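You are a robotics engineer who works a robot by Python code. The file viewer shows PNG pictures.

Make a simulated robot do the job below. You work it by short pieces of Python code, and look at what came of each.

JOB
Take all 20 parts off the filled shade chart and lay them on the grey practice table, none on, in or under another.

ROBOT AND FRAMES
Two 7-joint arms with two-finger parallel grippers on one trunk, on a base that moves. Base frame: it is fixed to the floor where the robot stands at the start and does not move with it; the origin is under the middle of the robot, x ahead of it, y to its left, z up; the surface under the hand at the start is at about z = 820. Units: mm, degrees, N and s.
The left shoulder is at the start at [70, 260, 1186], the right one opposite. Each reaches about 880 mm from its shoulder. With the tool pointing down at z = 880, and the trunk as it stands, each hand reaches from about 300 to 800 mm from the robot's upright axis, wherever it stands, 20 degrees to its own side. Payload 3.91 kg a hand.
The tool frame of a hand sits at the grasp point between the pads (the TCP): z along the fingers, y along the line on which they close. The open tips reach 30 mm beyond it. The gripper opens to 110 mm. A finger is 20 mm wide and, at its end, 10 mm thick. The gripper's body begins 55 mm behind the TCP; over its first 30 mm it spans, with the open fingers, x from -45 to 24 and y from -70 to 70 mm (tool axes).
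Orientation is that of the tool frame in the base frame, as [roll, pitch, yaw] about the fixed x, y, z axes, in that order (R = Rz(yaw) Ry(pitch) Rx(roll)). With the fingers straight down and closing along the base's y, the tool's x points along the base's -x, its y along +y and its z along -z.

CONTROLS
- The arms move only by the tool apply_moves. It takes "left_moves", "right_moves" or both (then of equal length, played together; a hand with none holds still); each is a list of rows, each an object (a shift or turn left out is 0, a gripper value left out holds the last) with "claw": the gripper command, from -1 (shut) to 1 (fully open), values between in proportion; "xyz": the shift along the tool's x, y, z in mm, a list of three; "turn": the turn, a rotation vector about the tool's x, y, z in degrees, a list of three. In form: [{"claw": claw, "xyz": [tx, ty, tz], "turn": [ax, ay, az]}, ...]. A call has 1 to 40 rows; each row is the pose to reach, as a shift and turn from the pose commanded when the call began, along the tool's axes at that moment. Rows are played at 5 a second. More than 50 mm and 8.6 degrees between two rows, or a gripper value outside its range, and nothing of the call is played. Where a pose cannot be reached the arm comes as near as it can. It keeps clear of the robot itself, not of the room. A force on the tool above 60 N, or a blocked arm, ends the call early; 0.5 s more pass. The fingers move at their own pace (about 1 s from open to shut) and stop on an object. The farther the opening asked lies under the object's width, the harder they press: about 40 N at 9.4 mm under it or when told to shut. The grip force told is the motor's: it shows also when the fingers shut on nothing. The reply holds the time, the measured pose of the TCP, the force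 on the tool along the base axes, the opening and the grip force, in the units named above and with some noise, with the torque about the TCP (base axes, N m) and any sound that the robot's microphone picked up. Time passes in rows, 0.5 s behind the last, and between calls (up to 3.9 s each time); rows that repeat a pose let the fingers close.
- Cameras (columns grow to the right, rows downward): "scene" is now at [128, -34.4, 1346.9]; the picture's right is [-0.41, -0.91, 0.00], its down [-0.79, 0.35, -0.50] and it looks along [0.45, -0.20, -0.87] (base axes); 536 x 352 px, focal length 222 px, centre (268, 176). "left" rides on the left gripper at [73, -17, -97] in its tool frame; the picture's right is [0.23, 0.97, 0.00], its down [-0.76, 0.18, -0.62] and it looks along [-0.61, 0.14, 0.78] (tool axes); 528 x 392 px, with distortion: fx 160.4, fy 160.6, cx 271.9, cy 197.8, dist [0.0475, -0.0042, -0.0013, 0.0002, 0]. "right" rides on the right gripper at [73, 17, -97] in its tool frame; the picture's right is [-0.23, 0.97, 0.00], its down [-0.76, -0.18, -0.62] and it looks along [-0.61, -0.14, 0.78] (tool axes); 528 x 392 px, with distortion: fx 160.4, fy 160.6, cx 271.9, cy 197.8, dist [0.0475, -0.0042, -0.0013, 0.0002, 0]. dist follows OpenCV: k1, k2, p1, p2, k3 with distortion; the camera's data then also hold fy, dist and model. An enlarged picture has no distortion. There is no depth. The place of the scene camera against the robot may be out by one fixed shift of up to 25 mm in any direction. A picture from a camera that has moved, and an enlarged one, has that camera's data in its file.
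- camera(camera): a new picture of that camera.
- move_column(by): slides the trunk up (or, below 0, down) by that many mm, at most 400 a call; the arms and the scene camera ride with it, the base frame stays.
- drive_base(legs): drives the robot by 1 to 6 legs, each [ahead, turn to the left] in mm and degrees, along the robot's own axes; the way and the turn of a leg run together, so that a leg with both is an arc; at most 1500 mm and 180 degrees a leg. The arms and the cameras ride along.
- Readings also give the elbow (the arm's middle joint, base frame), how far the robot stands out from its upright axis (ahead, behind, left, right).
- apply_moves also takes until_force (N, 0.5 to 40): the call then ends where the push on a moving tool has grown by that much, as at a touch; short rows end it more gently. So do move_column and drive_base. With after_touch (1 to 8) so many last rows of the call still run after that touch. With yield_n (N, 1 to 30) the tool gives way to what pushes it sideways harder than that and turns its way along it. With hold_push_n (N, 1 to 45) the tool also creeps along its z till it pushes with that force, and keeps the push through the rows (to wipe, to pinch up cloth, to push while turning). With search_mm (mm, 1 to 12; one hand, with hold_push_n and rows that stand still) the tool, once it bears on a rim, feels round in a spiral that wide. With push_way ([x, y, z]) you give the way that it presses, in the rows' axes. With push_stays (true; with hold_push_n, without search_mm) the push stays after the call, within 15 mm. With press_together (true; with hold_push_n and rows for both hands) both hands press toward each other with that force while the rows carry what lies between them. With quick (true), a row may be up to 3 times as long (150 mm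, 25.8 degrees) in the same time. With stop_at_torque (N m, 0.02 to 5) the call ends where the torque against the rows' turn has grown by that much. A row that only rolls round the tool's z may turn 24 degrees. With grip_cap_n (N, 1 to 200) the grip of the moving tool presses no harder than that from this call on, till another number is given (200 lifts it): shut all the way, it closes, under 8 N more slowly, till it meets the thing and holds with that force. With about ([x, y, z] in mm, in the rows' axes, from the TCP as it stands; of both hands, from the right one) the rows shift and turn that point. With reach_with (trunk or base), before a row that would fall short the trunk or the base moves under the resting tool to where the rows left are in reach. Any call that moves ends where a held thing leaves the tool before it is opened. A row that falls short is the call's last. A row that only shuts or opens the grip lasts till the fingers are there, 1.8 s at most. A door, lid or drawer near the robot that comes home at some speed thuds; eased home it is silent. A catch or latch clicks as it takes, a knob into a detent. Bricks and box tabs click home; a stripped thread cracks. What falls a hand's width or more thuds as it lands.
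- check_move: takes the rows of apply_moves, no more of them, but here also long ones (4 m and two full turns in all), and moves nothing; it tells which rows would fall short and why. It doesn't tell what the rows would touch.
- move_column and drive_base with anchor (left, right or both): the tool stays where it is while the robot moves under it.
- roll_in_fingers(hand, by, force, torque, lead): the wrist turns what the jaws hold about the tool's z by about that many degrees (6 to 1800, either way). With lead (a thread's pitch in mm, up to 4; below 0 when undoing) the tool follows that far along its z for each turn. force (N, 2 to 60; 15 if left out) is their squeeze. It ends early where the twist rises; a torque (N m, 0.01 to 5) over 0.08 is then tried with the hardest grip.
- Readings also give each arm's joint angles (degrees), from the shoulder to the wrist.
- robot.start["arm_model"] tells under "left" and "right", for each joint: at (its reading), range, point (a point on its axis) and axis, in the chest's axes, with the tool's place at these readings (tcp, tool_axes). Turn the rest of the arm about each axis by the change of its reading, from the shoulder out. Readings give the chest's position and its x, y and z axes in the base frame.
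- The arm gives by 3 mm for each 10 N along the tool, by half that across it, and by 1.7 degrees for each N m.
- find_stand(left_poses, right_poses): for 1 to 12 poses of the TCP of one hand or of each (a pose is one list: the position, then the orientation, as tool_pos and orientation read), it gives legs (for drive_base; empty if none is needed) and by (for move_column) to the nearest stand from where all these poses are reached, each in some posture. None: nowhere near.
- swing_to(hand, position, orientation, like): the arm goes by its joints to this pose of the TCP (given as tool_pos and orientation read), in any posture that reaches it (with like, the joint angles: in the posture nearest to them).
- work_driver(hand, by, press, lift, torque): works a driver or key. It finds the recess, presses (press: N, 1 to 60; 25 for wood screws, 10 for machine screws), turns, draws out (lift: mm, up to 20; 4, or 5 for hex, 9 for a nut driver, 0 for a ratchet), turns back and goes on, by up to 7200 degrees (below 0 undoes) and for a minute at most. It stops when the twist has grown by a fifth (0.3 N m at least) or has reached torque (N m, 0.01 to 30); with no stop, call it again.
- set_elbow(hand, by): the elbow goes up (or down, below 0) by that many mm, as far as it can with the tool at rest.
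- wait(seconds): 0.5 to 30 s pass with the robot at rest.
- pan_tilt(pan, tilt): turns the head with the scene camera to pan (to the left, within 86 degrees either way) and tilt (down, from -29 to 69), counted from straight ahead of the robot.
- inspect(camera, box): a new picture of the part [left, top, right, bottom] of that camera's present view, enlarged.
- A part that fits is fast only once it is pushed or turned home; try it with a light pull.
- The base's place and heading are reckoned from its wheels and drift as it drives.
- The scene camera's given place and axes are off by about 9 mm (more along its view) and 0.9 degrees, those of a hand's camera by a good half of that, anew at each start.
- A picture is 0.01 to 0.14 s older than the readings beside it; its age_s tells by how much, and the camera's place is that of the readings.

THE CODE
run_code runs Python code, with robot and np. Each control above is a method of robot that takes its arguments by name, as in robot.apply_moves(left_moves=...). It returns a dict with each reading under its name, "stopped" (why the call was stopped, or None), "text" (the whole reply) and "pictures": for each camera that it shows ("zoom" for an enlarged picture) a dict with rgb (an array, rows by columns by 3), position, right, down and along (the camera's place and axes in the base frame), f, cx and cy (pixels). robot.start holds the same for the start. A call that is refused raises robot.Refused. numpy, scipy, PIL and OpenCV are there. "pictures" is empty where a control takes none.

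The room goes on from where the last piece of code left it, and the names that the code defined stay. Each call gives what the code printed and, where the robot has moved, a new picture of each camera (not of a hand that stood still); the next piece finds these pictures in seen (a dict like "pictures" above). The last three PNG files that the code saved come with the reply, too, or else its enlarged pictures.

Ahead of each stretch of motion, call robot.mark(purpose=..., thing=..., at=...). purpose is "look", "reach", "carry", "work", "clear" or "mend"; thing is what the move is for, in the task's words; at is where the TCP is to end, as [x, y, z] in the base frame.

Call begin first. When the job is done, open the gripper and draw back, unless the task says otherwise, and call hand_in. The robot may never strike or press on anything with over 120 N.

Request:
begin()

```text
The code runs in /workdir/runs/start0.
time: 0.0
left_tool_pos: [567.4, 273.1, 1101.8]
left_orientation: [-180.0, 0.0, 179.9]
left_force: [-0.8, -0.2, -1.0]
left_torque: [0.02, -0.01, 0.02]
left_width: 110.1
left_grip_force: 0.1
left_joint angles: [123.4, 27.8, -115.4, 86.4, -83.7, 29.6, 143.7]
left_elbow: [367.8, 410.7, 1364.6]
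right_tool_pos: [440.4, -123.8, 1239.4]
right_orientation: [180.0, 0.1, 179.9]
right_force: [0.4, 0.2, 0.1]
right_torque: [-0.07, 0.0, 0.0]
right_width: 109.9
right_grip_force: 0.0
right_joint angles: [162.5, 6.3, -140.8, 105.8, -32.9, 60.0, -172.5]
right_elbow: [206.0, -283.7, 1535.7]
trunk travel left (down, up): [-696.0, 244.0]
robot x, y, heading: [-1.0, -1.3, 0.2]
stands out: [621.0, 284.0, 493.0, 353.0]
chest position: [-0.6, 0.0, 1184.8]
chest axes: [[1.0, 0.0, -0.0002], [0.0, 1.0, -0.0001], [0.0002, 0.0001, 1.0]]
head pan, tilt: [-23.9, 60.2]
at 0 s; pictures: scene, right, left
```

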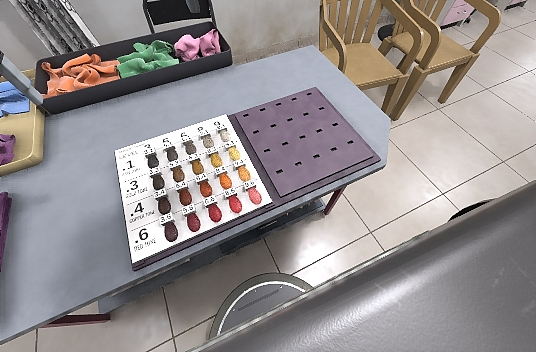

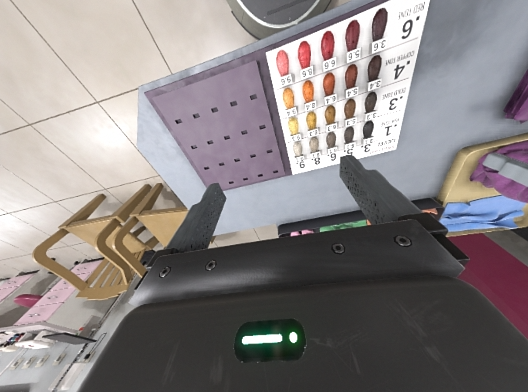

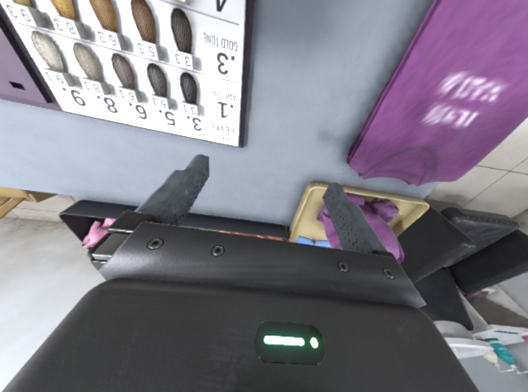

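```python
from PIL import Image
print(robot.start.keys())
for k,v in robot.start['pictures'].items():
    print(k, {a:b for a,b in v.items() if a!='rgb'})
r=robot.inspect(camera='scene', box=[100,100,300,280])
print(r['text'])
z=r['pictures']['zoom']; print({a:b for a,b in z.items() if a!='rgb'}, z['rgb'].shape)
r=robot.inspect(camera='scene', box=[140,180,230,250])
r=robot.inspect(camera='left', box=[100,0,260,150])
```

```text
dict_keys(['stopped', 'text', 'time', 'left_tool_pos', 'left_orientation', 'left_force', 'left_torque', 'left_width', 'left_grip_force', 'left_joint angles', 'left_elbow', 'right_tool_pos', 'right_orientation', 'right_force', 'right_torque', 'right_width', 'right_grip_force', 'right_joint angles', 'right_elbow', 'trunk travel left (down, up)', 'robot x, y, heading', 'stands out', 'chest position', 'chest axes', 'head pan, tilt', 'pictures', 'arm_model'])
scene {'position': array([ 128. ,  -34.4, 1346.9]), 'right': array([-4.050e-01, -9.143e-01,  1.000e-04]), 'down': array([-0.7939,  0.3515, -0.4962]), 'along': array([ 0.4536, -0.201 , -0.8682]), 'f': 222.5, 'cx': 268.0, 'cy': 176.0, 'age_s': 0.115}
right {'position': array([ 365.8, -105.8, 1338.6]), 'right': array([ 2.265e-01,  9.740e-01, -6.000e-04]), 'down': array([ 0.762 , -0.1768,  0.6229]), 'along': array([ 0.6067, -0.1416, -0.7822]), 'f': 160.4, 'cx': 271.9, 'cy': 197.8, 'fy': 160.6, 'dist': array([ 0.0475, -0.0042, -0.0013,  0.0002,  0.    ]), 'model': 'radial', 'age_s': 0.116}
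left {'position': array([ 493.6,  255.5, 1198.3]), 'right': array([-2.288e-01,  9.735e-01, -2.000e-04]), 'down': array([0.7608, 0.179 , 0.6237]), 'along': array([ 0.6072,  0.1426, -0.7816]), 'f': 160.4, 'cx': 271.9, 'cy': 197.8, 'fy': 160.6, 'dist': array([ 0.0475, -0.0042, -0.0013,  0.0002,  0.    ]), 'model': 'radial', 'age_s': 0.11}
1.96 times; it has an f, cx and cy of its own
{'position': array([ 128. ,  -34.4, 1346.9]), 'right': array([-4.050e-01, -9.143e-01,  1.000e-04]), 'down': array([-0.7939,  0.3515, -0.4962]), 'along': array([ 0.4536, -0.201 , -0.8682]), 'f': 435.2, 'cx': 401.0, 'cy': 148.6, 'age_s': 0.115} (352, 536, 3)
at 0 s; pictures: 002_zoom.png, 003_zoom.png, 004_zoom.png
```

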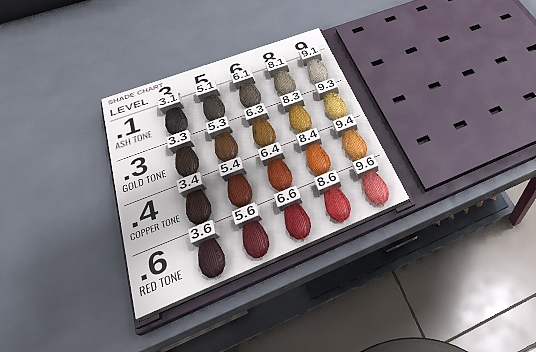

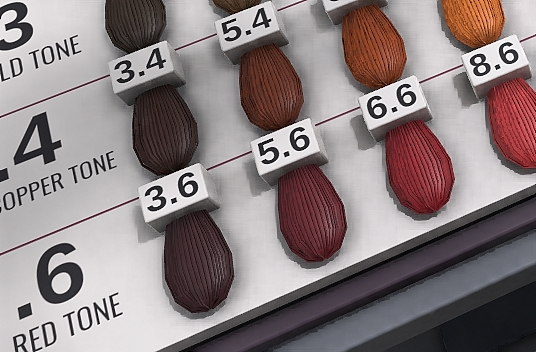

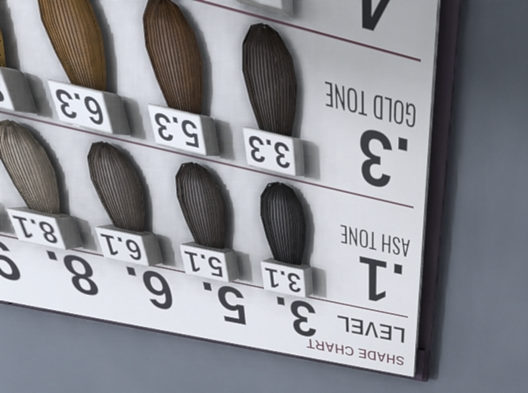

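```python
import cv2
Z={}
def insp(name,cam,box):
    r=robot.inspect(camera=cam, box=box); Z[name]=r['pictures']['zoom']; print(name,r['text']); return Z[name]
insp('s_empty','scene',[220,70,400,210])
insp('r_chart','right',[255,0,445,180])
insp('r_near','right',[330,0,420,100])
print(robot.start['arm_model'])
```

```text
s_empty 2.51 times; it has an f, cx and cy of its own
r_chart 2.32 times; it has an f, cx and cy of its own
r_near 4.24 times; it has an f, cx and cy of its own
{'left': {'at': [123.37, 27.78, -115.41, 86.42, -83.65, 29.58, 143.68], 'range': [[-66.0, 170.0], [-23.0, 147.0], [-147.0, 147.0], [2.0, 144.0], [-84.0, 84.0], [-115.0, 115.0], [-172.0, 172.0]], 'point': [[69.8, 187.7, 0.1], [69.8, 260.1, 0.1], [153.7, 313.0, 55.4], [367.6, 411.7, 180.4], [536.1, 249.3, 173.4], [567.0, 271.9, 106.0], [567.0, 271.9, 51.0]], 'axis': [[0.0, -1.0, -0.0001], [-0.5502, -0.0001, 0.8351], [-0.7388, -0.4661, -0.4868], [0.33, 0.3796, -0.8643], [-0.7007, -0.515, -0.4937], [-0.5922, 0.8058, -0.0001], [-0.0002, 0.0, 1.0]], 'slides': [False, False, False, False, False, False, False], 'tcp': [567.0, 271.9, -84.0], 'tool_axes': [[-1.0, 0.0001, -0.0002], [0.0001, 1.0, 0.0], [0.0002, 0.0, -1.0]]}, 'right': {'at': [162.46, 6.31, -140.82, 105.81, -32.91, 59.98, -172.46], 'range': [[-66.0, 170.0], [-23.0, 147.0], [-147.0, 147.0], [2.0, 144.0], [-84.0, 84.0], [-115.0, 115.0], [-172.0, 172.0]], 'point': [[69.8, -187.9, 0.1], [69.8, -260.2, 0.1], [103.8, -272.7, 107.7], [206.7, -282.4, 353.5], [372.8, -133.2, 283.1], [439.4, -124.4, 244.4], [439.5, -124.3, 189.4]], 'axis': [[0.0, -1.0, -0.0001], [0.9535, 0.0, -0.3013], [0.2995, -0.1099, 0.9478], [-0.5767, 0.7705, 0.2716], [0.4952, 0.0653, 0.8663], [-0.1311, 0.9914, 0.0002], [0.0008, 0.0003, -1.0]], 'slides': [False, False, False, False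, False, False, False], 'tcp': [439.6, -124.3, 54.4], 'tool_axes': [[-1.0, 0.0001, -0.0008], [0.0001, 1.0, 0.0003], [0.0008, 0.0003, -1.0]]}}
at 0 s; pictures: 005_zoom.png, 006_zoom.png, 007_zoom.png
```

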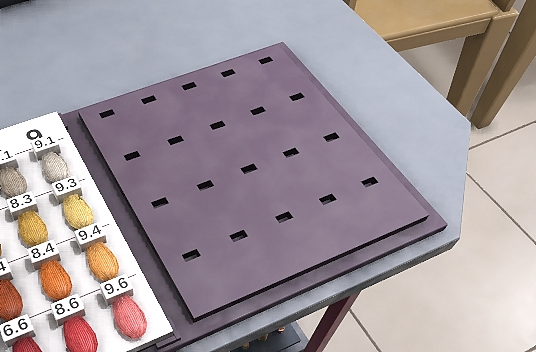

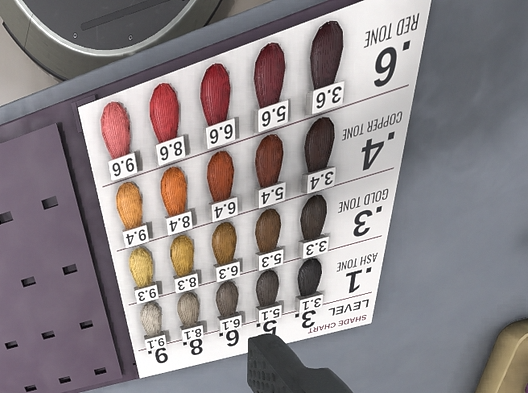

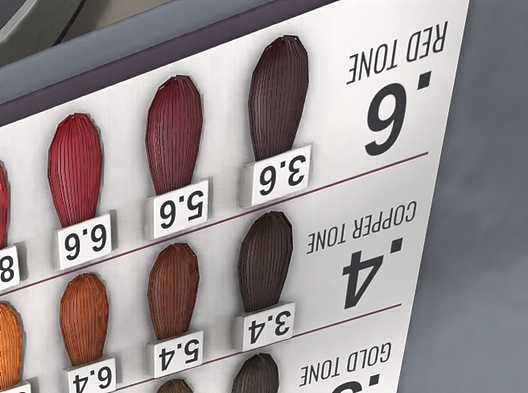

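```python
def Kof(p):
    return np.array([[p['f'],0,p['cx']],[0,p.get('fy',p['f']),p['cy']],[0,0,1.]])
def Rof(p): return np.array([p['right'],p['down'],p['along']],float)
def ray(p,u,v):
    if p.get('dist') is not None:
        x,y=cv2.undistortPoints(np.array([[[u,v]]],float),Kof(p),np.array(p['dist'],float))[0,0]
    else:
        x=(u-p['cx'])/p['f']; y=(v-p['cy'])/p.get('fy',p['f'])
    d=Rof(p).T@np.array([x,y,1.]); return np.array(p['position'],float), d/np.linalg.norm(d)
def onz(p,u,v,z):
    o,d=ray(p,u,v); return o+d*(z-o[2])/d[2]
def proj(p,P):
    P=np.asarray(P,float); sh=P.shape[:-1]
    c=(P.reshape(-1,3)-p['position'])@Rof(p).T
    x=c[:,0]/c[:,2]; y=c[:,1]/c[:,2]
    if p.get('dist') is not None:
        k1,k2,p1,p2,k3=p['dist']; r2=x*x+y*y; f=1+k1*r2+k2*r2*r2+k3*r2**3
        bad=r2>9
        x,y=x*f+2*p1*x*y+p2*(r2+2*x*x), y*f+p1*(r2+2*y*y)+2*p2*x*y
        x[bad]=1e3
    x[c[:,2]<=0]=1e3
    return np.stack([x*p['f']+p['cx'],y*p.get('fy',p['f'])+p['cy']],-1).reshape(sh+(2,))
def tri(rays):
    A=np.zeros((3,3));b=np.zeros(3)
    for o,d in rays:
        M=np.eye(3)-np.outer(d,d);A+=M;b+=M@o
    P=np.linalg.solve(A,b)
    return P,[round(float(np.linalg.norm(np.cross(P-o,d))),1) for o,d in rays]
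def ortho(p,z,x0,x1,y0,y1,s=2,grid=50):
    # image up = +x, image left = +y
    xs=np.arange(x1,x0,-1/s); ys=np.arange(y1,y0,-1/s)
    X,Y=np.meshgrid(xs,ys,indexing='ij')
    uv=proj(p,np.stack([X,Y,np.full_like(X,z)],-1)).astype(np.float32)
    im=cv2.remap(np.ascontiguousarray(p['rgb']),uv[...,0],uv[...,1],cv2.INTER_CUBIC)
    if grid:
        for x in range(int(np.ceil(x0/grid))*grid,int(x1)+1,grid):
            r=int((x1-x)*s); im[max(0,min(r,im.shape[0]-1)),::4]=(0,255,0); cv2.putText(im,str(x),(2,r-2),0,0.4,(0,255,255),1)
        for y in range(int(np.ceil(y0/grid))*grid,int(y1)+1,grid):
            c=int((y1-y)*s); im[::4,max(0,min(c,im.shape[1]-1))]=(0,255,0); cv2.putText(im,str(y),(c+2,12),0,0.4,(0,255,255),1)
    return im
def save(im,n): Image.fromarray(im).save(n)
P0=robot.start['pictures']
save(ortho(P0['scene'],820,150,1000,-600,700,0.9,100),'o_scene.png')
save(ortho(P0['left'],820,150,1000,-600,700,0.9,100),'o_left.png')
save(ortho(P0['right'],820,150,1000,-600,700,0.9,100),'o_right.png')
```

```text
at 0 s; pictures: o_scene.png, o_left.png, o_right.png
```

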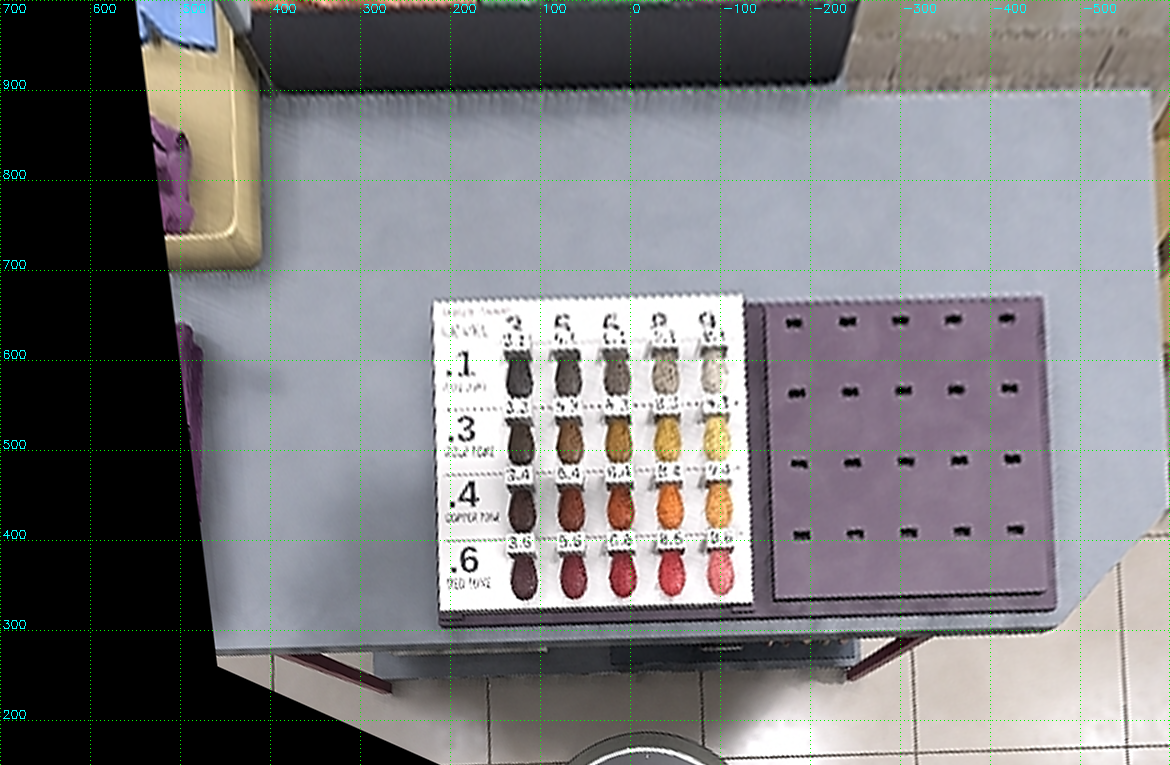

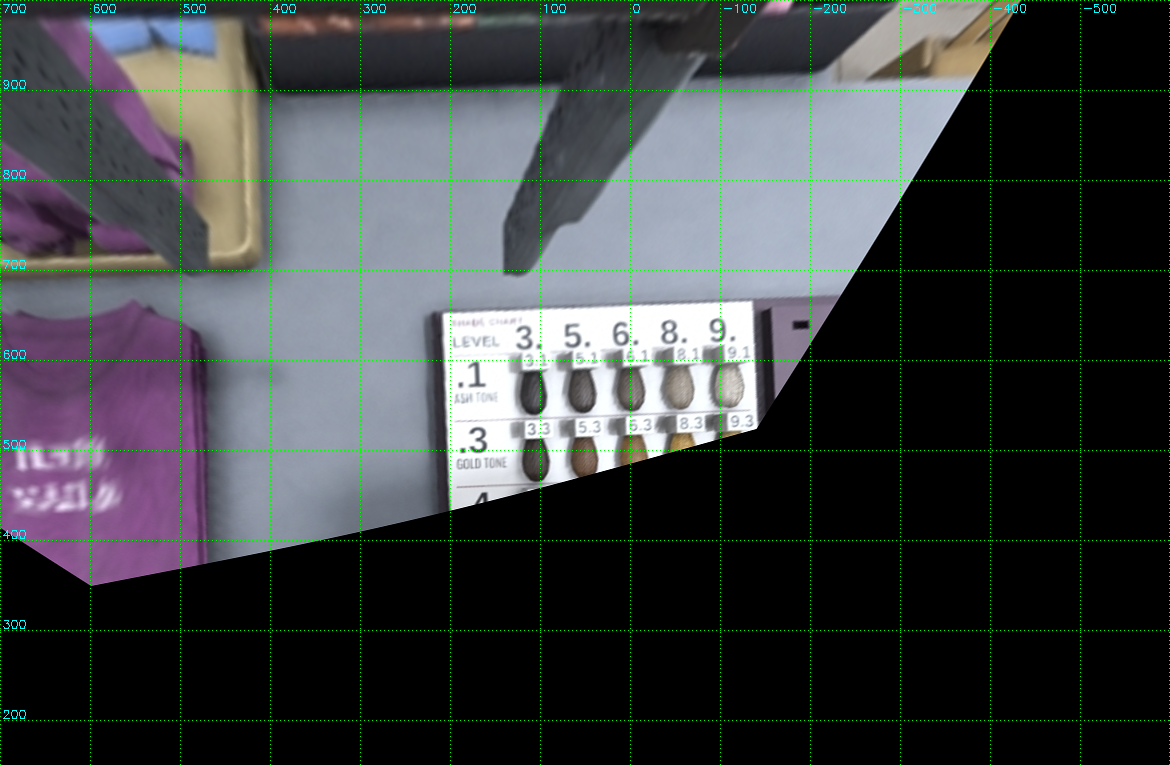

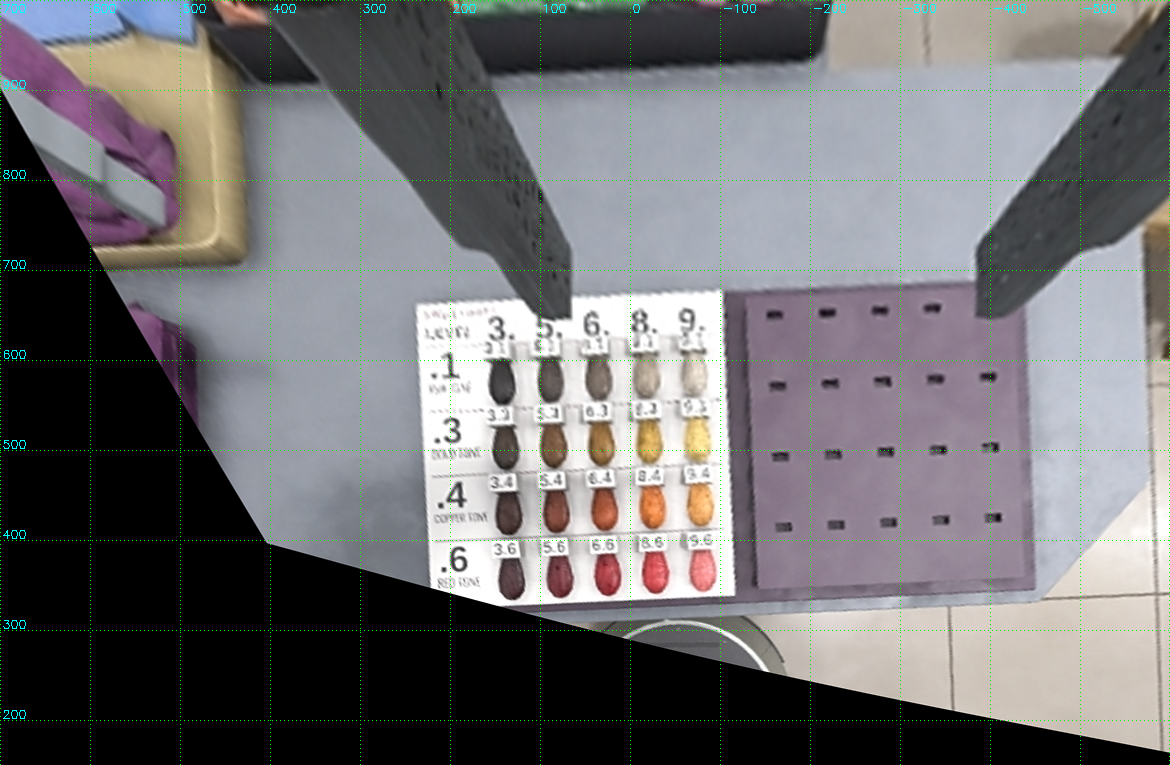

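```python
def zoom_at(cam,base,P,half=45):
    u,v=proj(base,np.array(P,float))
    H,W=base['rgb'].shape[:2]
    hw=half; hh=half*H/W
    u=min(max(u,hw),W-hw); v=min(max(v,hh),H-hh)
    r=robot.inspect(camera=cam,box=[int(u-hw),int(v-hh),int(u+hw),int(v+hh)])
    return r['pictures']['zoom']
def mosaic(pics,z,x0,x1,y0,y1,s=3,grid=50):
    xs=np.arange(x1,x0,-1/s); ys=np.arange(y1,y0,-1/s)
    X,Y=np.meshgrid(xs,ys,indexing='ij'); PP=np.stack([X,Y,np.full_like(X,z)],-1)
    out=np.zeros(X.shape+(3,),np.uint8); best=np.zeros(X.shape)
    for p in pics:
        uv=proj(p,PP).astype(np.float32); H,W=p['rgb'].shape[:2]
        w=np.minimum(np.minimum(uv[...,0],W-1-uv[...,0]),np.minimum(uv[...,1],H-1-uv[...,1]))
        im=cv2.remap(np.ascontiguousarray(p['rgb']),uv[...,0],uv[...,1],cv2.INTER_CUBIC)
        m=w>best; out[m]=im[m]; best[m]=w[m]
    if grid:
        for x in range(int(np.ceil(x0/grid))*grid,int(x1)+1,grid):
            r=int((x1-x)*s); out[max(0,min(r,out.shape[0]-1)),::6]=(0,255,0); cv2.putText(out,str(x),(2,r-2),0,0.4,(0,0,255),1)
        for y in range(int(np.ceil(y0/grid))*grid,int(y1)+1,grid):
            c=int((y1-y)*s); out[::6,max(0,min(c,out.shape[1]-1))]=(0,255,0); cv2.putText(out,str(y),(c+2,12),0,0.4,(0,0,255),1)
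    return out
T0={}
for cam in ['scene','left','right']:
    T0[cam]=[zoom_at(cam,P0[cam],[x,y,835],45) for x in ([360,480,610] if cam!='left' else [530,620]) for y in [170,60,-60]]
    save(mosaic(T0[cam],845,290,680,-150,240,2.6),f'm_{cam}.png')
```

```text
at 0 s; pictures: m_scene.png, m_left.png, m_right.png
```

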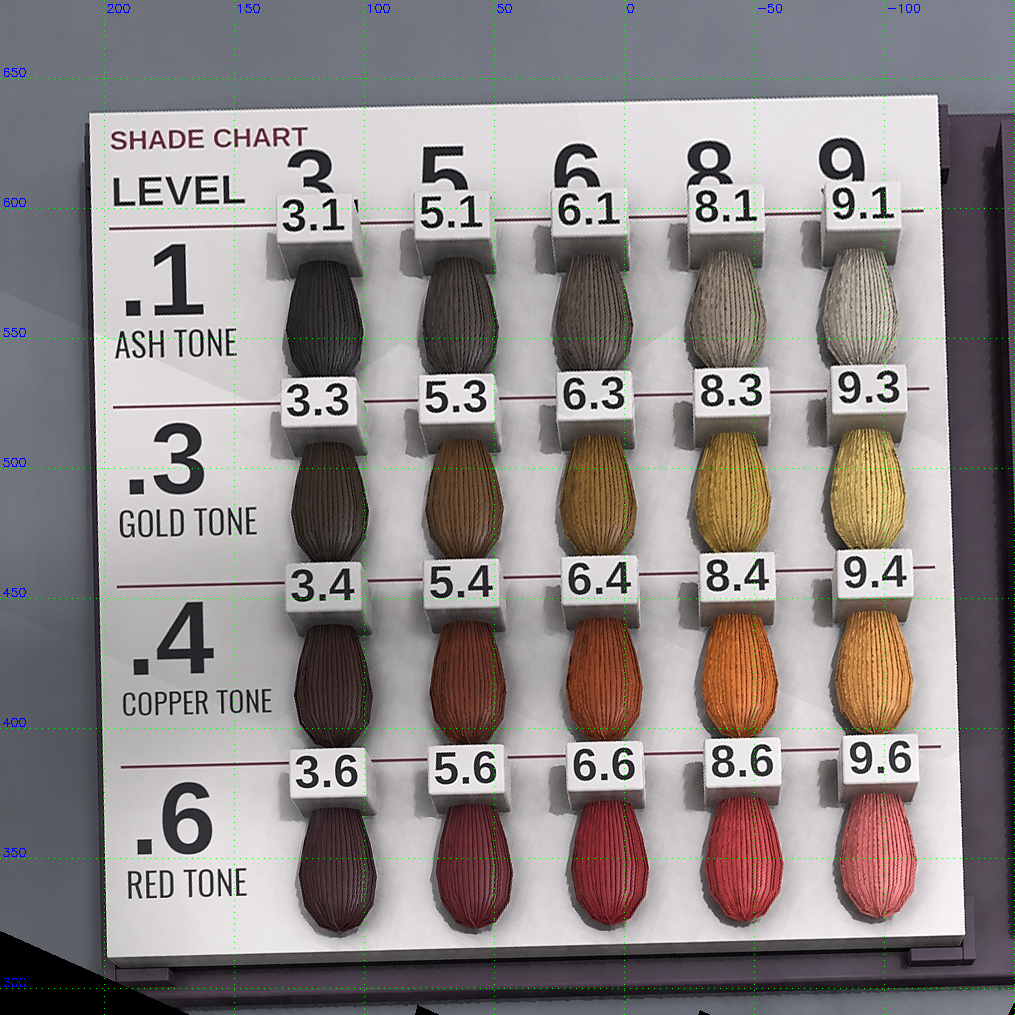

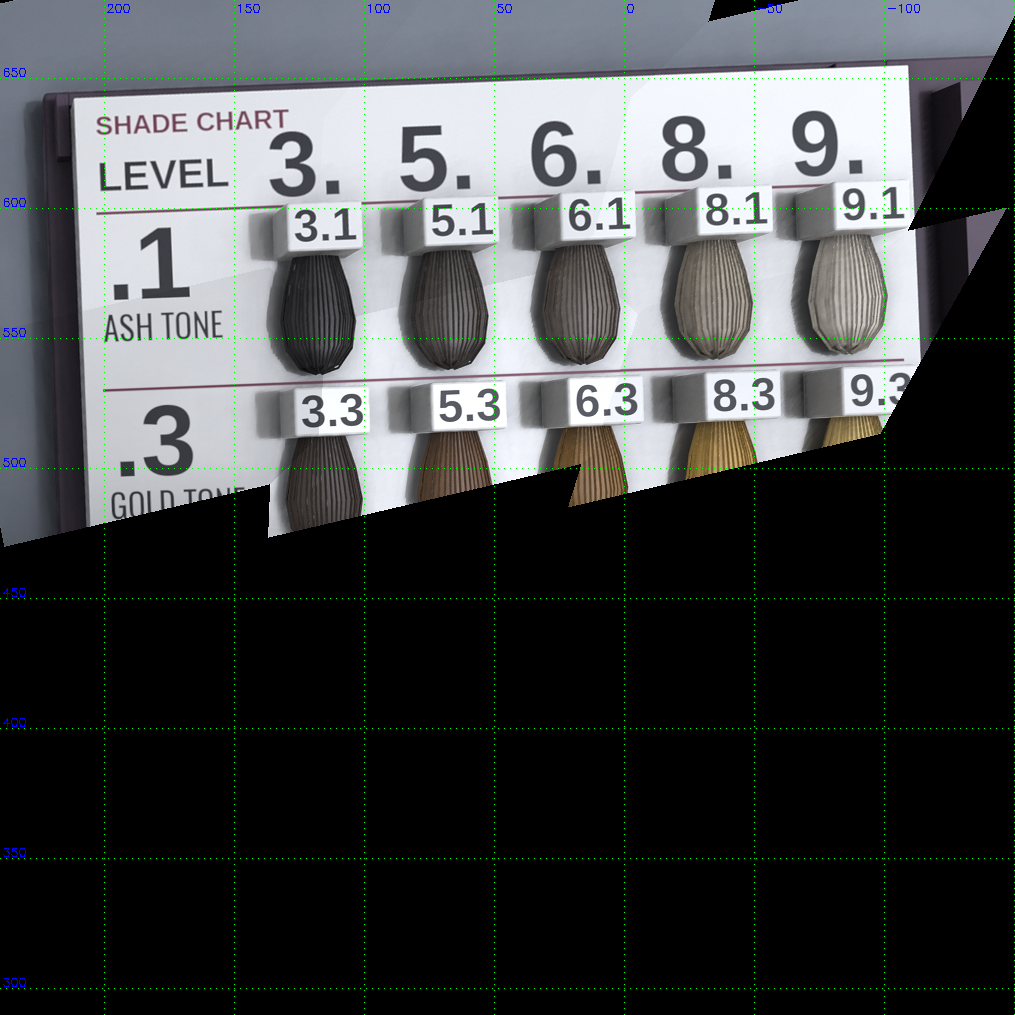

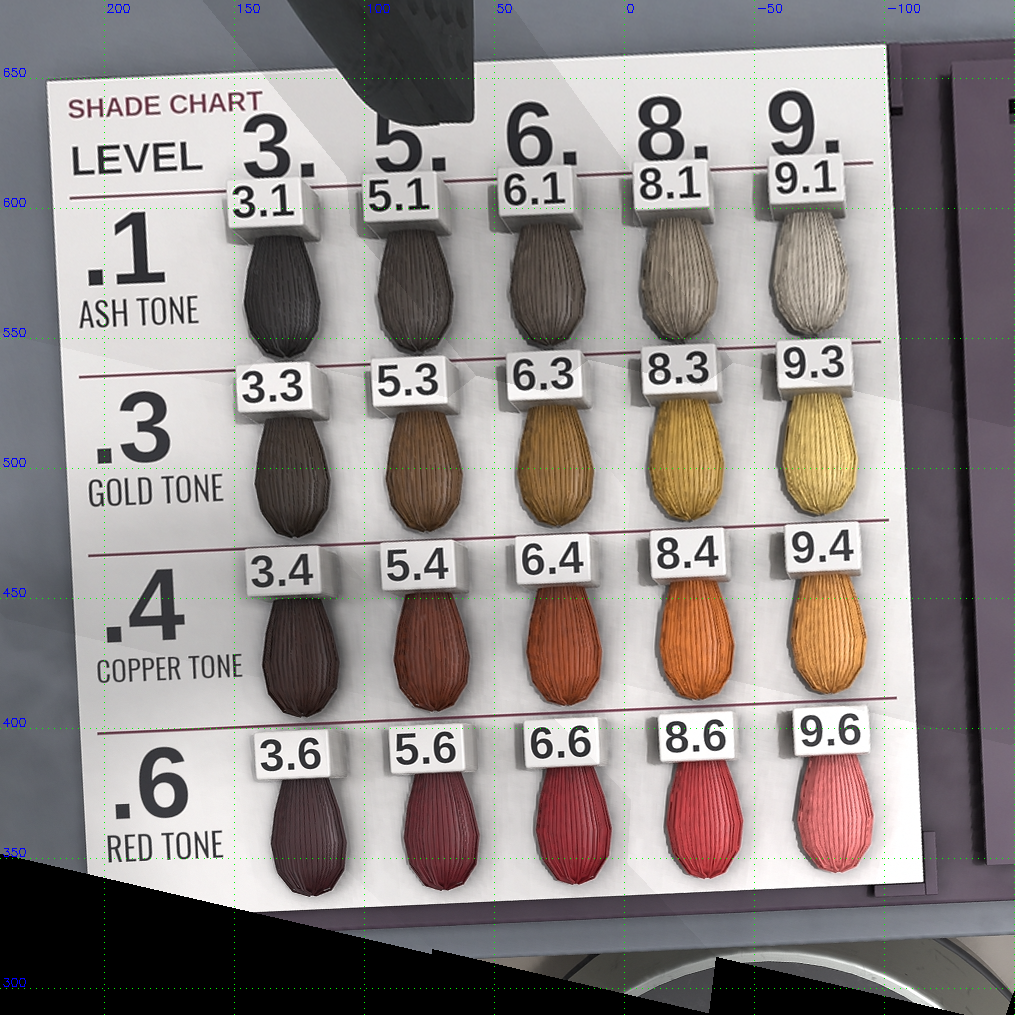

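```python
from scipy.spatial.transform import Rotation as Rot, Slerp
r=robot.camera(camera='left'); print(r.keys()); print(r['text'])
for i in range(3):
    p=robot.camera(camera='left')['pictures']['left']; print(p['position'],p['along'],p['right'])
def RPY(o): return Rot.from_euler('xyz',o,degrees=True).as_matrix()
cmdP=np.array(robot.start['left_tool_pos']); cmdR=RPY(robot.start['left_orientation'])
def row(P,R,claw=None):
    d={'xyz':(cmdR.T@(np.array(P,float)-cmdP)).tolist(),'turn':Rot.from_matrix(cmdR.T@R).as_rotvec(degrees=True).tolist()}
    if claw is not None: d['claw']=float(claw)
    return d
RD=RPY([180,0,182])
for P in [(385,115,875),(390,-95,875),(600,-90,875),(600,-90,920),(725,190,855),(725,355,855),(725,355,910),(385,427,855),(640,427,855),(385,262,855)]:
    print(P, robot.check_move(left_moves=[row(P,RD)])['text'])
insp('lf1','left',[140,140,230,230]);insp('lf2','left',[310,170,400,260])
```

```text
dict_keys(['stopped', 'text', 'taken', 'pictures'])
taken
[ 493.6  255.5 1198.3] [ 0.6072  0.1426 -0.7816] [-2.288e-01  9.735e-01 -2.000e-04]
[ 493.6  255.5 1198.3] [ 0.6072  0.1426 -0.7816] [-2.288e-01  9.735e-01 -2.000e-04]
[ 493.6  255.5 1198.3] [ 0.6072  0.1426 -0.7816] [-2.288e-01  9.735e-01 -2.000e-04]
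(385, 115, 875) left hand would fall short: row 1 (row 1: joint 5, 7 at its end (1 is at the shoulder); short by 184.0 mm and 1.0 degrees; another posture of the arm reaches the last pose; with reach_with the robot looks for a place from which the rows are in reach)
(390, -95, 875) left hand would fall short: row 1 (row 1: joint 5, 7 at its end (1 is at the shoulder); short by 308.0 mm and 1.0 degrees; another posture of the arm reaches the last pose; with reach_with the robot looks for a place from which the rows are in reach)
(600, -90, 875) left hand would fall short: row 1 (row 1: joint 2, 7 at its end (1 is at the shoulder); short by 25.0 mm and 0.0 degrees; no clear posture reaches the last pose from here; it does with the base 100.0 mm ahead and 0.0 to the left; it does with the tool turned by [-15.0, -1.0, 0.0] degrees about the base axes; with reach_with the robot looks for a place from which the rows are in reach)
(600, -90, 920) left hand would fall short: row 1 (row 1: joint 2, 7 at its end (1 is at the shoulder); short by 21.0 mm and 0.0 degrees; no clear posture reaches the last pose from here; it does with the base 100.0 mm ahead and 0.0 to the left and the trunk moved by 150.0; it does with the tool turned by [-15.0, -1.0, 0.0] degrees about the base axes; with reach_with the robot looks for a place from which the rows are in reach)
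(725, 190, 855) left hand would fall short: row 1 (row 1: joint 3 at its end (1 is at the shoulder); short by 31.0 mm and 0.0 degrees; another posture of the arm reaches the last pose; with reach_with the robot looks for a place from which the rows are in reach)
(725, 355, 855) left hand would fall short: row 1 (row 1: joint 3 at its end (1 is at the shoulder); short by 34.0 mm and 0.0 degrees; another posture of the arm reaches the last pose; with reach_with the robot looks for a place from which the rows are in reach)
(725, 355, 910) left hand would fall short: row 1 (row 1: joint 3 at its end (1 is at the shoulder); short by 31.0 mm and 0.0 degrees; another posture of the arm reaches the last pose; with reach_with the robot looks for a place from which the rows are in reach)
(385, 427, 855) every row is in reach
(640, 427, 855) every row is in reach
(385, 262, 855) left hand would fall short: row 1 (row 1: joint 5, 7 at its end (1 is at the shoulder); short by 99.0 mm and 1.0 degrees; the last pose is in reach with the trunk moved by 100.0 mm; with reach_with the robot looks for a place from which the rows are in reach)
lf1 4.40 times; it has an f, cx and cy of its own
lf2 4.40 times; it has an f, cx and cy of its own
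at 0 s; pictures: scene, 046_zoom.png, 047_zoom.png
```

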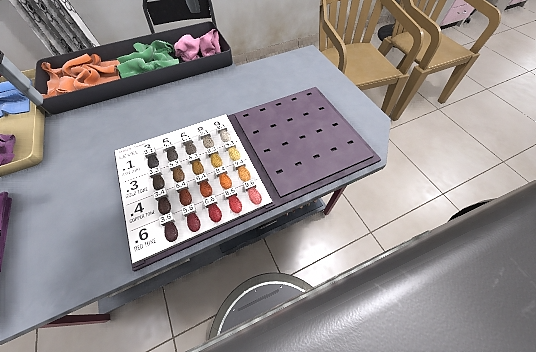

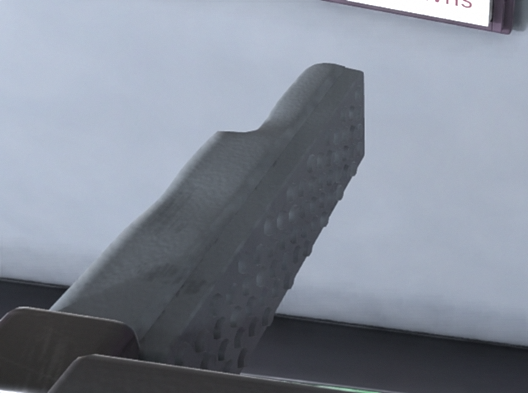

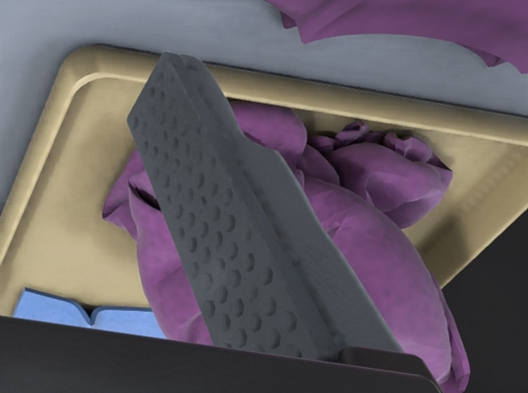

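```python
from scipy.optimize import least_squares, minimize
AM=robot.start['arm_model']
def rotm(a,t):
    K=np.array([[0,-a[2],a[1]],[a[2],0,-a[0]],[-a[1],a[0],0]]); return np.eye(3)+np.sin(t)*K+(1-np.cos(t))*K@K
AX={h:[np.array(a)/np.linalg.norm(a) for a in AM[h]['axis']] for h in AM}; PT={h:[np.array(a) for a in AM[h]['point']] for h in AM}
def fk(h,q,full=False):
    m=AM[h]; R=np.eye(3); t=np.zeros(3); pts=[];axs=[]
    for i in range(7):
        pts.append(R@PT[h][i]+t); axs.append(R@AX[h][i])
        Ri=rotm(AX[h][i],np.radians(q[i]-m['at'][i])); ti=PT[h][i]-Ri@PT[h][i]
        t=R@ti+t; R=R@Ri
    P=R@np.array(m['tcp'])+t; Rt=R@np.array(m['tool_axes']).T
    return (P,Rt,pts,axs) if full else (P,Rt)
def ik(h,P,R,q0,it=120):
    rg=np.array(AM[h]['range']); q=np.array(q0,float)
    for k in range(it):
        p,r,pts,axs=fk(h,q,True)
        e=np.r_[(P-p)/300,Rot.from_matrix(R@r.T).as_rotvec()]
        J=np.array([np.r_[np.cross(a,p-o)/300,a] for a,o in zip(axs,pts)]).T
        Jp=J.T@np.linalg.inv(J@J.T+1e-3*np.eye(6))
        g=np.exp(-(q-rg[:,0])/12)-np.exp(-(rg[:,1]-q)/12)
        dq=Jp@e+((np.eye(7)-Jp@J)@g*0.2 if k<it-15 else 0)
        n=np.abs(dq).max(); dq*=min(1,0.3/max(n,1e-9))
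        q=np.clip(q+np.degrees(dq),rg[:,0],rg[:,1])
    p,r,pts,_=fk(h,q,True)
    return q,np.linalg.norm(p-P)+300*np.linalg.norm(Rot.from_matrix(R@r.T).as_rotvec()),np.minimum(q-rg[:,0],rg[:,1]-q).min(),pts[3]
np.set_printoptions(precision=1,suppress=True,linewidth=160)
rng=np.random.default_rng(0)
TG=[(385,115,885),(390,-95,885),(600,-90,885),(600,115,885),(700,260,860),(385,427,860),(640,427,860),(385,262,860)]
for dz in [0,120,230]:
  for yaw in [182,2]:
    print('dz',dz,'yaw',yaw)
    for P in TG:
        rg=np.array(AM['left']['range']); sols=[]
        for q0 in [AM['left']['at'],[60,40,-60,90,-50,30,100],[60,40,-60,90,-50,30,-100],[20,30,-20,90,0,-80,0],[20,30,-20,90,0,80,120],[20,30,-20,90,0,80,-120]]:
            s=ik('left',np.array(P)-[0,0,1185+dz],RPY([180,0,yaw]),q0,60)
            if s[1]<2: sols.append(s)
        if sols:
            s=max(sols,key=lambda s:s[2]); print('  ',P,s[0],round(s[2]),s[3]+[0,0,1185+dz])
        else: print('  ',P,None)
```

```text
dz 0 yaw 182
   (385, 115, 885) [ 107.1   10.7 -122.2  127.2  -57.1   -2.8 -157.2] 15 [ 434.8  304.5 1280. ]
   (390, -95, 885) [ 104.6  -18.3 -114.6   96.4  -59.5   10.7 -153.5] 5 [ 412.2  114.7 1261.2]
   (600, -90, 885) None
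   (600, 115, 885) [  97.9    7.7 -115.7   72.6  -68.6   14.7  157.9] 14 [ 446.8  283.2 1224. ]
   (700, 260, 860) [  91.2    3.9 -137.5   30.   -62.6   40.4  127.9] 9 [ 449.2  264.8 1170.2]
   (385, 427, 860) [ 103.7   66.  -123.2  122.8  -69.6   -6.2  146.1] 14 [ 246.4  595.2 1210.9]
   (640, 427, 860) [  95.    30.8 -124.8   52.6  -65.9   22.5  117.3] 18 [ 408.   432.2 1197.2]
   (385, 262, 860) None
dz 0 yaw 2
   (385, 115, 885) [ 105.5   11.6 -119.8  127.1  -59.8   -3.    22.7] 17 [ 436.3  310.  1270.8]
   (390, -95, 885) [ 102.5  -17.5 -112.    95.8  -63.2    9.3   25.2] 6 [ 416.4  119.1 1249.8]
   (600, -90, 885) None
   (600, 115, 885) [ 101.3    6.3 -123.3   74.6  -61.6   19.   -18.1] 22 [ 444.8  275.6 1242.7]
   (700, 260, 860) [  65.7    4.4    9.3   27.6  -64.5  -97.4 -121.5] 18 [ 425.9  294.2 1057.8]
   (385, 427, 860) [ 104.    65.9 -123.7  122.8  -69.4   -6.2  -33.9] 15 [ 246.6  595.1 1211.7]
   (640, 427, 860) [  95.3   30.8 -125.6   53.   -65.4   22.9  -62.2] 19 [ 408.   432.1 1198.4]
   (385, 262, 860) [ 101.7   37.6 -123.6  131.8  -63.9   -9.9    1.2] 12 [ 382.4  470.4 1232.4]
dz 120 yaw 182
   (385, 115, 885) [  90.4    9.  -128.3  115.4  -54.4  -15.1 -166.5] 5 [ 447.5  295.  1288.3]
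   (390, -95, 885) [  87.1  -20.1 -121.7   84.9  -59.2   -0.1 -162.2] 3 [ 414.8  105.2 1271.5]
   (600, -90, 885) None
   (600, 115, 885) [  82.6    5.2 -113.2   59.3  -65.6    5.5  148.8] 18 [ 444.6  266.  1244.5]
   (700, 260, 860) [ 54.1   0.4  -0.1  30.8  -3.5 -84.9   5.2] 23 [ 394.5  262.8 1108.3]
   (385, 427, 860) [  77.    62.8 -113.1  109.8  -58.7  -16.8  135.6] 25 [ 260.4  583.6 1248.7]
   (640, 427, 860) [  78.4   23.4 -122.4   31.6  -59.2   24.   110.1] 25 [ 416.9  386.2 1216.8]
   (385, 262, 860) [  76.3   39.2 -112.7  117.3  -66.1  -23.5  167.2] 5 [ 369.3  477.4 1219.7]
dz 120 yaw 2
   (385, 115, 885) [  86.6   11.6 -122.2  115.   -60.9  -16.4   12.1] 23 [ 444.1  310.6 1266.3]
   (390, -95, 885) [  82.3  -17.8 -114.7   83.3  -67.    -4.8   13.7] 5 [ 416.6  117.7 1245.1]
   (600, -90, 885) None
   (600, 115, 885) [  85.4    4.1 -120.7   61.5  -60.2   10.1  -26.7] 24 [ 446.7  260.8 1259.3]
   (700, 260, 860) [  59.     3.8   -4.2   20.8  -28.5  -78.4 -151.1] 19 [ 409.6  283.  1137.1]
   (385, 427, 860) [  78.4   62.5 -115.3  109.9  -57.6  -16.5  -44.2] 26 [ 262.7  582.8 1252.2]
   (640, 427, 860) [  78.5   23.4 -122.6   31.9  -59.    24.1  -69.6] 24 [ 416.9  386.6 1217.2]
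   (385, 262, 860) [  80.8   37.4 -120.2  117.6  -60.4  -22.4  -11.8] 24 [ 380.1  468.7 1239.3]
dz 230 yaw 182
   (385, 115, 885) [   2.7    2.2  -31.4  101.3   15.  -102.9   18.7] 12 [ 113.9  258.8 1038. ]
   (390, -95, 885) [ 14.9 -15.8 -48.9  74.1  11.9 -95.9  40.9] 7 [ 181.7  134.4 1074.7]
   (600, -90, 885) None
   (600, 115, 885) [  68.7   -3.7 -115.8   32.1  -58.9    7.7  134.8] 19 [ 415.2  208.1 1266.3]
   (700, 260, 860) None
   (385, 427, 860) [  59.2   55.8 -108.2   92.8  -46.2  -18.7  124.4] 38 [ 268.6  556.5 1285.4]
   (640, 427, 860) None
   (385, 262, 860) [  58.7   37.2 -106.2   98.9  -57.3  -29.5  148.6] 23 [ 338.2  465.2 1241.8]
dz 230 yaw 2
   (385, 115, 885) [  69.    13.1 -118.7   97.7  -59.1  -24.6   -4.9] 25 [ 414.4  319.1 1266.9]
   (390, -95, 885) [  15.3  -16.4  -39.8   73.1  -24.   -95.8 -111.6] 7 [ 186.8  134.  1076.6]
   (600, -90, 885) None
   (600, 115, 885) [  47.5   -1.5  -27.2   33.2  -57.9  -67.7 -102. ] 22 [ 367.   236.2 1180. ]
   (700, 260, 860) None
   (385, 427, 860) [  61.    55.4 -111.2   93.   -44.9  -18.1  -54.7] 36 [ 273.1  555.2 1289.5]
   (640, 427, 860) None
   (385, 262, 860) [  63.5   35.6 -114.7   99.5  -52.4  -27.3  -28.6] 32 [ 354.   457.5 1258.8]
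at 0 s; pictures: none, as the robot has not moved
```

```python
def marg(P,th,dz,yaw=2,pitch=0):
    Rb=RPY([0,0,th]); s=ik('left',Rb.T@np.array(P,float)-[0,0,1185+dz],Rb.T@RPY([180,pitch,yaw]),[85,15,-120,80,-60,5,-20],40)
    return int(s[2]) if s[1]<2 else -1
for th,dz in [(-12,100),(-18,100),(-18,150),(-25,100),(-25,150)]:
    print('th',th,'dz',dz)
    ys=[430,370,315,260,190,120,50,-30,-100]
    print('     ',ys)
    for x in [810,730,640,600,470,385]:
        print(x,[marg((x,y,885 if (y<200 and x<650) else 860),th,dz) for y in ys])
```

```text
th -12 dz 100
      [430, 370, 315, 260, 190, 120, 50, -30, -100]
810 [-1, -1, -1, -1, -1, -1, -1, -1, -1]
730 [-1, 4, 12, 16, 13, 2, -1, -1, -1]
640 [26, 25, 25, 25, 23, 23, 22, 21, 5]
600 [26, 25, 25, 25, 23, 23, 23, 22, 13]
470 [26, 25, 24, 23, 22, 22, 23, 22, 18]
385 [25, 19, 16, 14, 11, 15, 21, 22, 15]
th -18 dz 100
      [430, 370, 315, 260, 190, 120, 50, -30, -100]
810 [-1, -1, -1, -1, -1, -1, -1, -1, -1]
730 [10, 22, 25, 24, 24, 23, 13, -1, -1]
640 [26, 26, 25, 25, 23, 23, 23, 22, 19]
600 [26, 26, 25, 25, 23, 23, 23, 22, 21]
470 [27, 26, 24, 23, 21, 22, 22, 23, 22]
385 [22, 16, 12, 10, 7, 10, 16, 22, 21]
th -18 dz 150
      [430, 370, 315, 260, 190, 120, 50, -30, -100]
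810 [-1, -1, -1, -1, -1, -1, -1, -1, -1]
730 [-1, 13, 21, 23, 22, 15, -1, -1, -1]
640 [30, 30, 30, 29, 26, 26, 25, 23, 15]
600 [31, 31, 30, 29, 26, 25, 25, 24, 22]
470 [32, 32, 31, 29, 24, 24, 23, 23, 22]
385 [29, 24, 20, 18, 14, 17, 21, 22, 21]
th -25 dz 100
      [430, 370, 315, 260, 190, 120, 50, -30, -100]
810 [-1, -1, -1, -1, -1, -1, -1, -1, -1]
730 [24, 26, 26, 25, 25, 24, 23, 17, -1]
640 [27, 26, 26, 25, 23, 23, 23, 23, 22]
600 [28, 26, 26, 25, 22, 23, 23, 23, 22]
470 [31, 27, 23, 21, 16, 19, 21, 22, 22]
385 [21, 15, 10, 7, 2, 4, 10, 20, 22]
th -25 dz 150
      [430, 370, 315, 260, 190, 120, 50, -30, -100]
810 [-1, -1, -1, -1, -1, -1, -1, -1, -1]
730 [18, 26, 28, 29, 29, 28, 25, 0, -1]
640 [31, 32, 32, 31, 27, 26, 25, 25, 23]
600 [32, 32, 32, 31, 27, 26, 25, 25, 24]
470 [31, 32, 30, 28, 23, 24, 23, 23, 23]
385 [28, 22, 18, 15, 10, 12, 18, 21, 22]
at 0 s; pictures: none, as the robot has not moved
```

```python
robot.mark(purpose='reach',thing='shade chart',at=[624,84,1252])
r=robot.move_column(by=150); print(r['stopped'])
r=robot.drive_base(legs=[[0,-18]]); print(r['stopped'])
robot.mark(purpose='look',thing='shade chart and practice table',at=r['left_tool_pos'])
r=robot.pan_tilt(pan=36,tilt=60); print(r['text'])
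```

```text
None
None
time: 6.1
left_tool_pos: [623.2, 86.0, 1251.8]
left_orientation: [-180.0, 0.0, 162.3]
left_force: [0.4, 0.1, 0.6]
left_torque: [0.0, -0.02, 0.01]
left_width: 110.1
left_grip_force: 0.1
left_joint angles: [123.3, 27.7, -115.4, 86.3, -83.6, 29.6, 143.6]
left_elbow: [476.0, 280.8, 1515.4]
right_tool_pos: [382.7, -250.8, 1391.6]
right_orientation: [-180.0, -0.1, 162.4]
right_force: [0.0, 0.0, 0.0]
right_torque: [-0.01, -0.03, 0.01]
right_width: 109.9
right_grip_force: 0.0
right_joint angles: [162.5, 6.2, -141.0, 105.8, -32.6, 60.0, -172.3]
right_elbow: [111.9, -331.1, 1689.6]
trunk travel left (down, up): [-846.0, 94.0]
robot x, y, heading: [0.9, -0.4, -17.9]
stands out: [621.0, 284.0, 493.0, 352.0]
chest position: [-0.2, -0.5, 1336.3]
chest axes: [[0.9529, -0.3033, -0.0002], [0.3033, 0.9529, -0.0001], [0.0002, 0.0, 1.0]]
head pan, tilt: [36.1, 60.0]
at 6 s; pictures: scene, right, left
```

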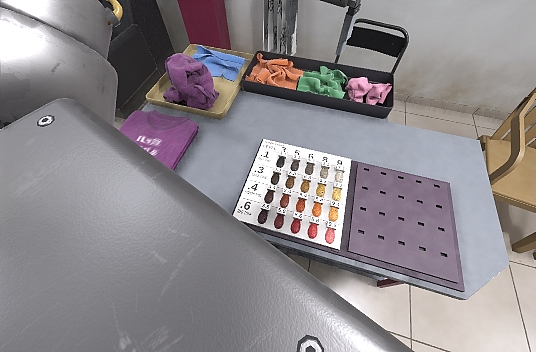

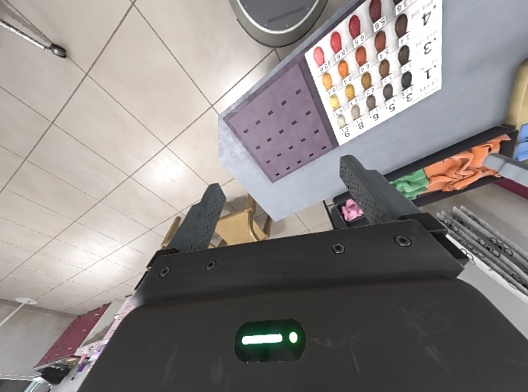

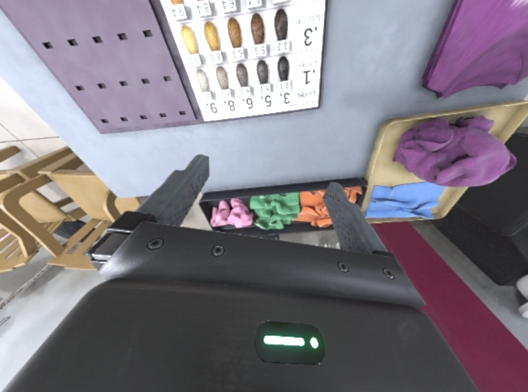

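```python
P1=dict(seen)
T1={'left':[zoom_at('left',P1['left'],[x,y,835],45) for x in [530,620] for y in [170,60,-60]]}
T1['scene']=[zoom_at('scene',P1['scene'],[x,y,835],45) for x in [380,580] for y in [150,-40]]
cmdP=np.array(r['left_tool_pos']); cmdR=RPY(r['left_orientation']); cmdC=1.0
def claw_of(w): return w/55-1
def ease(t): return t*t*(3-2*t)
RD=RPY([180,0,2])
tgt=np.array([595,118,990.])
N=24; rows=[]
prof=np.minimum(np.minimum(np.arange(1,N+1),np.arange(N,0,-1)),4).astype(float); prof=np.cumsum(prof)/prof.sum()
for s in prof:
    rows.append(row(cmdP+(tgt-cmdP)*s,RPY([180,0,162.3+(2-162.3)*s]),1+(claw_of(42)-1)*s))
print(robot.check_move(left_moves=rows)['text'])
more=[row(P,RD) for P in [(595,118,885),(600,-90,885),(390,-95,885),(385,115,885),(385,262,860),(385,427,860),(640,427,860),(725,355,860),(725,190,860),(725,190,900)]]
print(robot.check_move(left_moves=rows+more)['text'])
save(mosaic(T1['left'],845,290,680,-150,240,2.6),'m_left.png')
```

```text
every row is in reach
every row is in reach
at 6 s; pictures: scene, m_left.png
```

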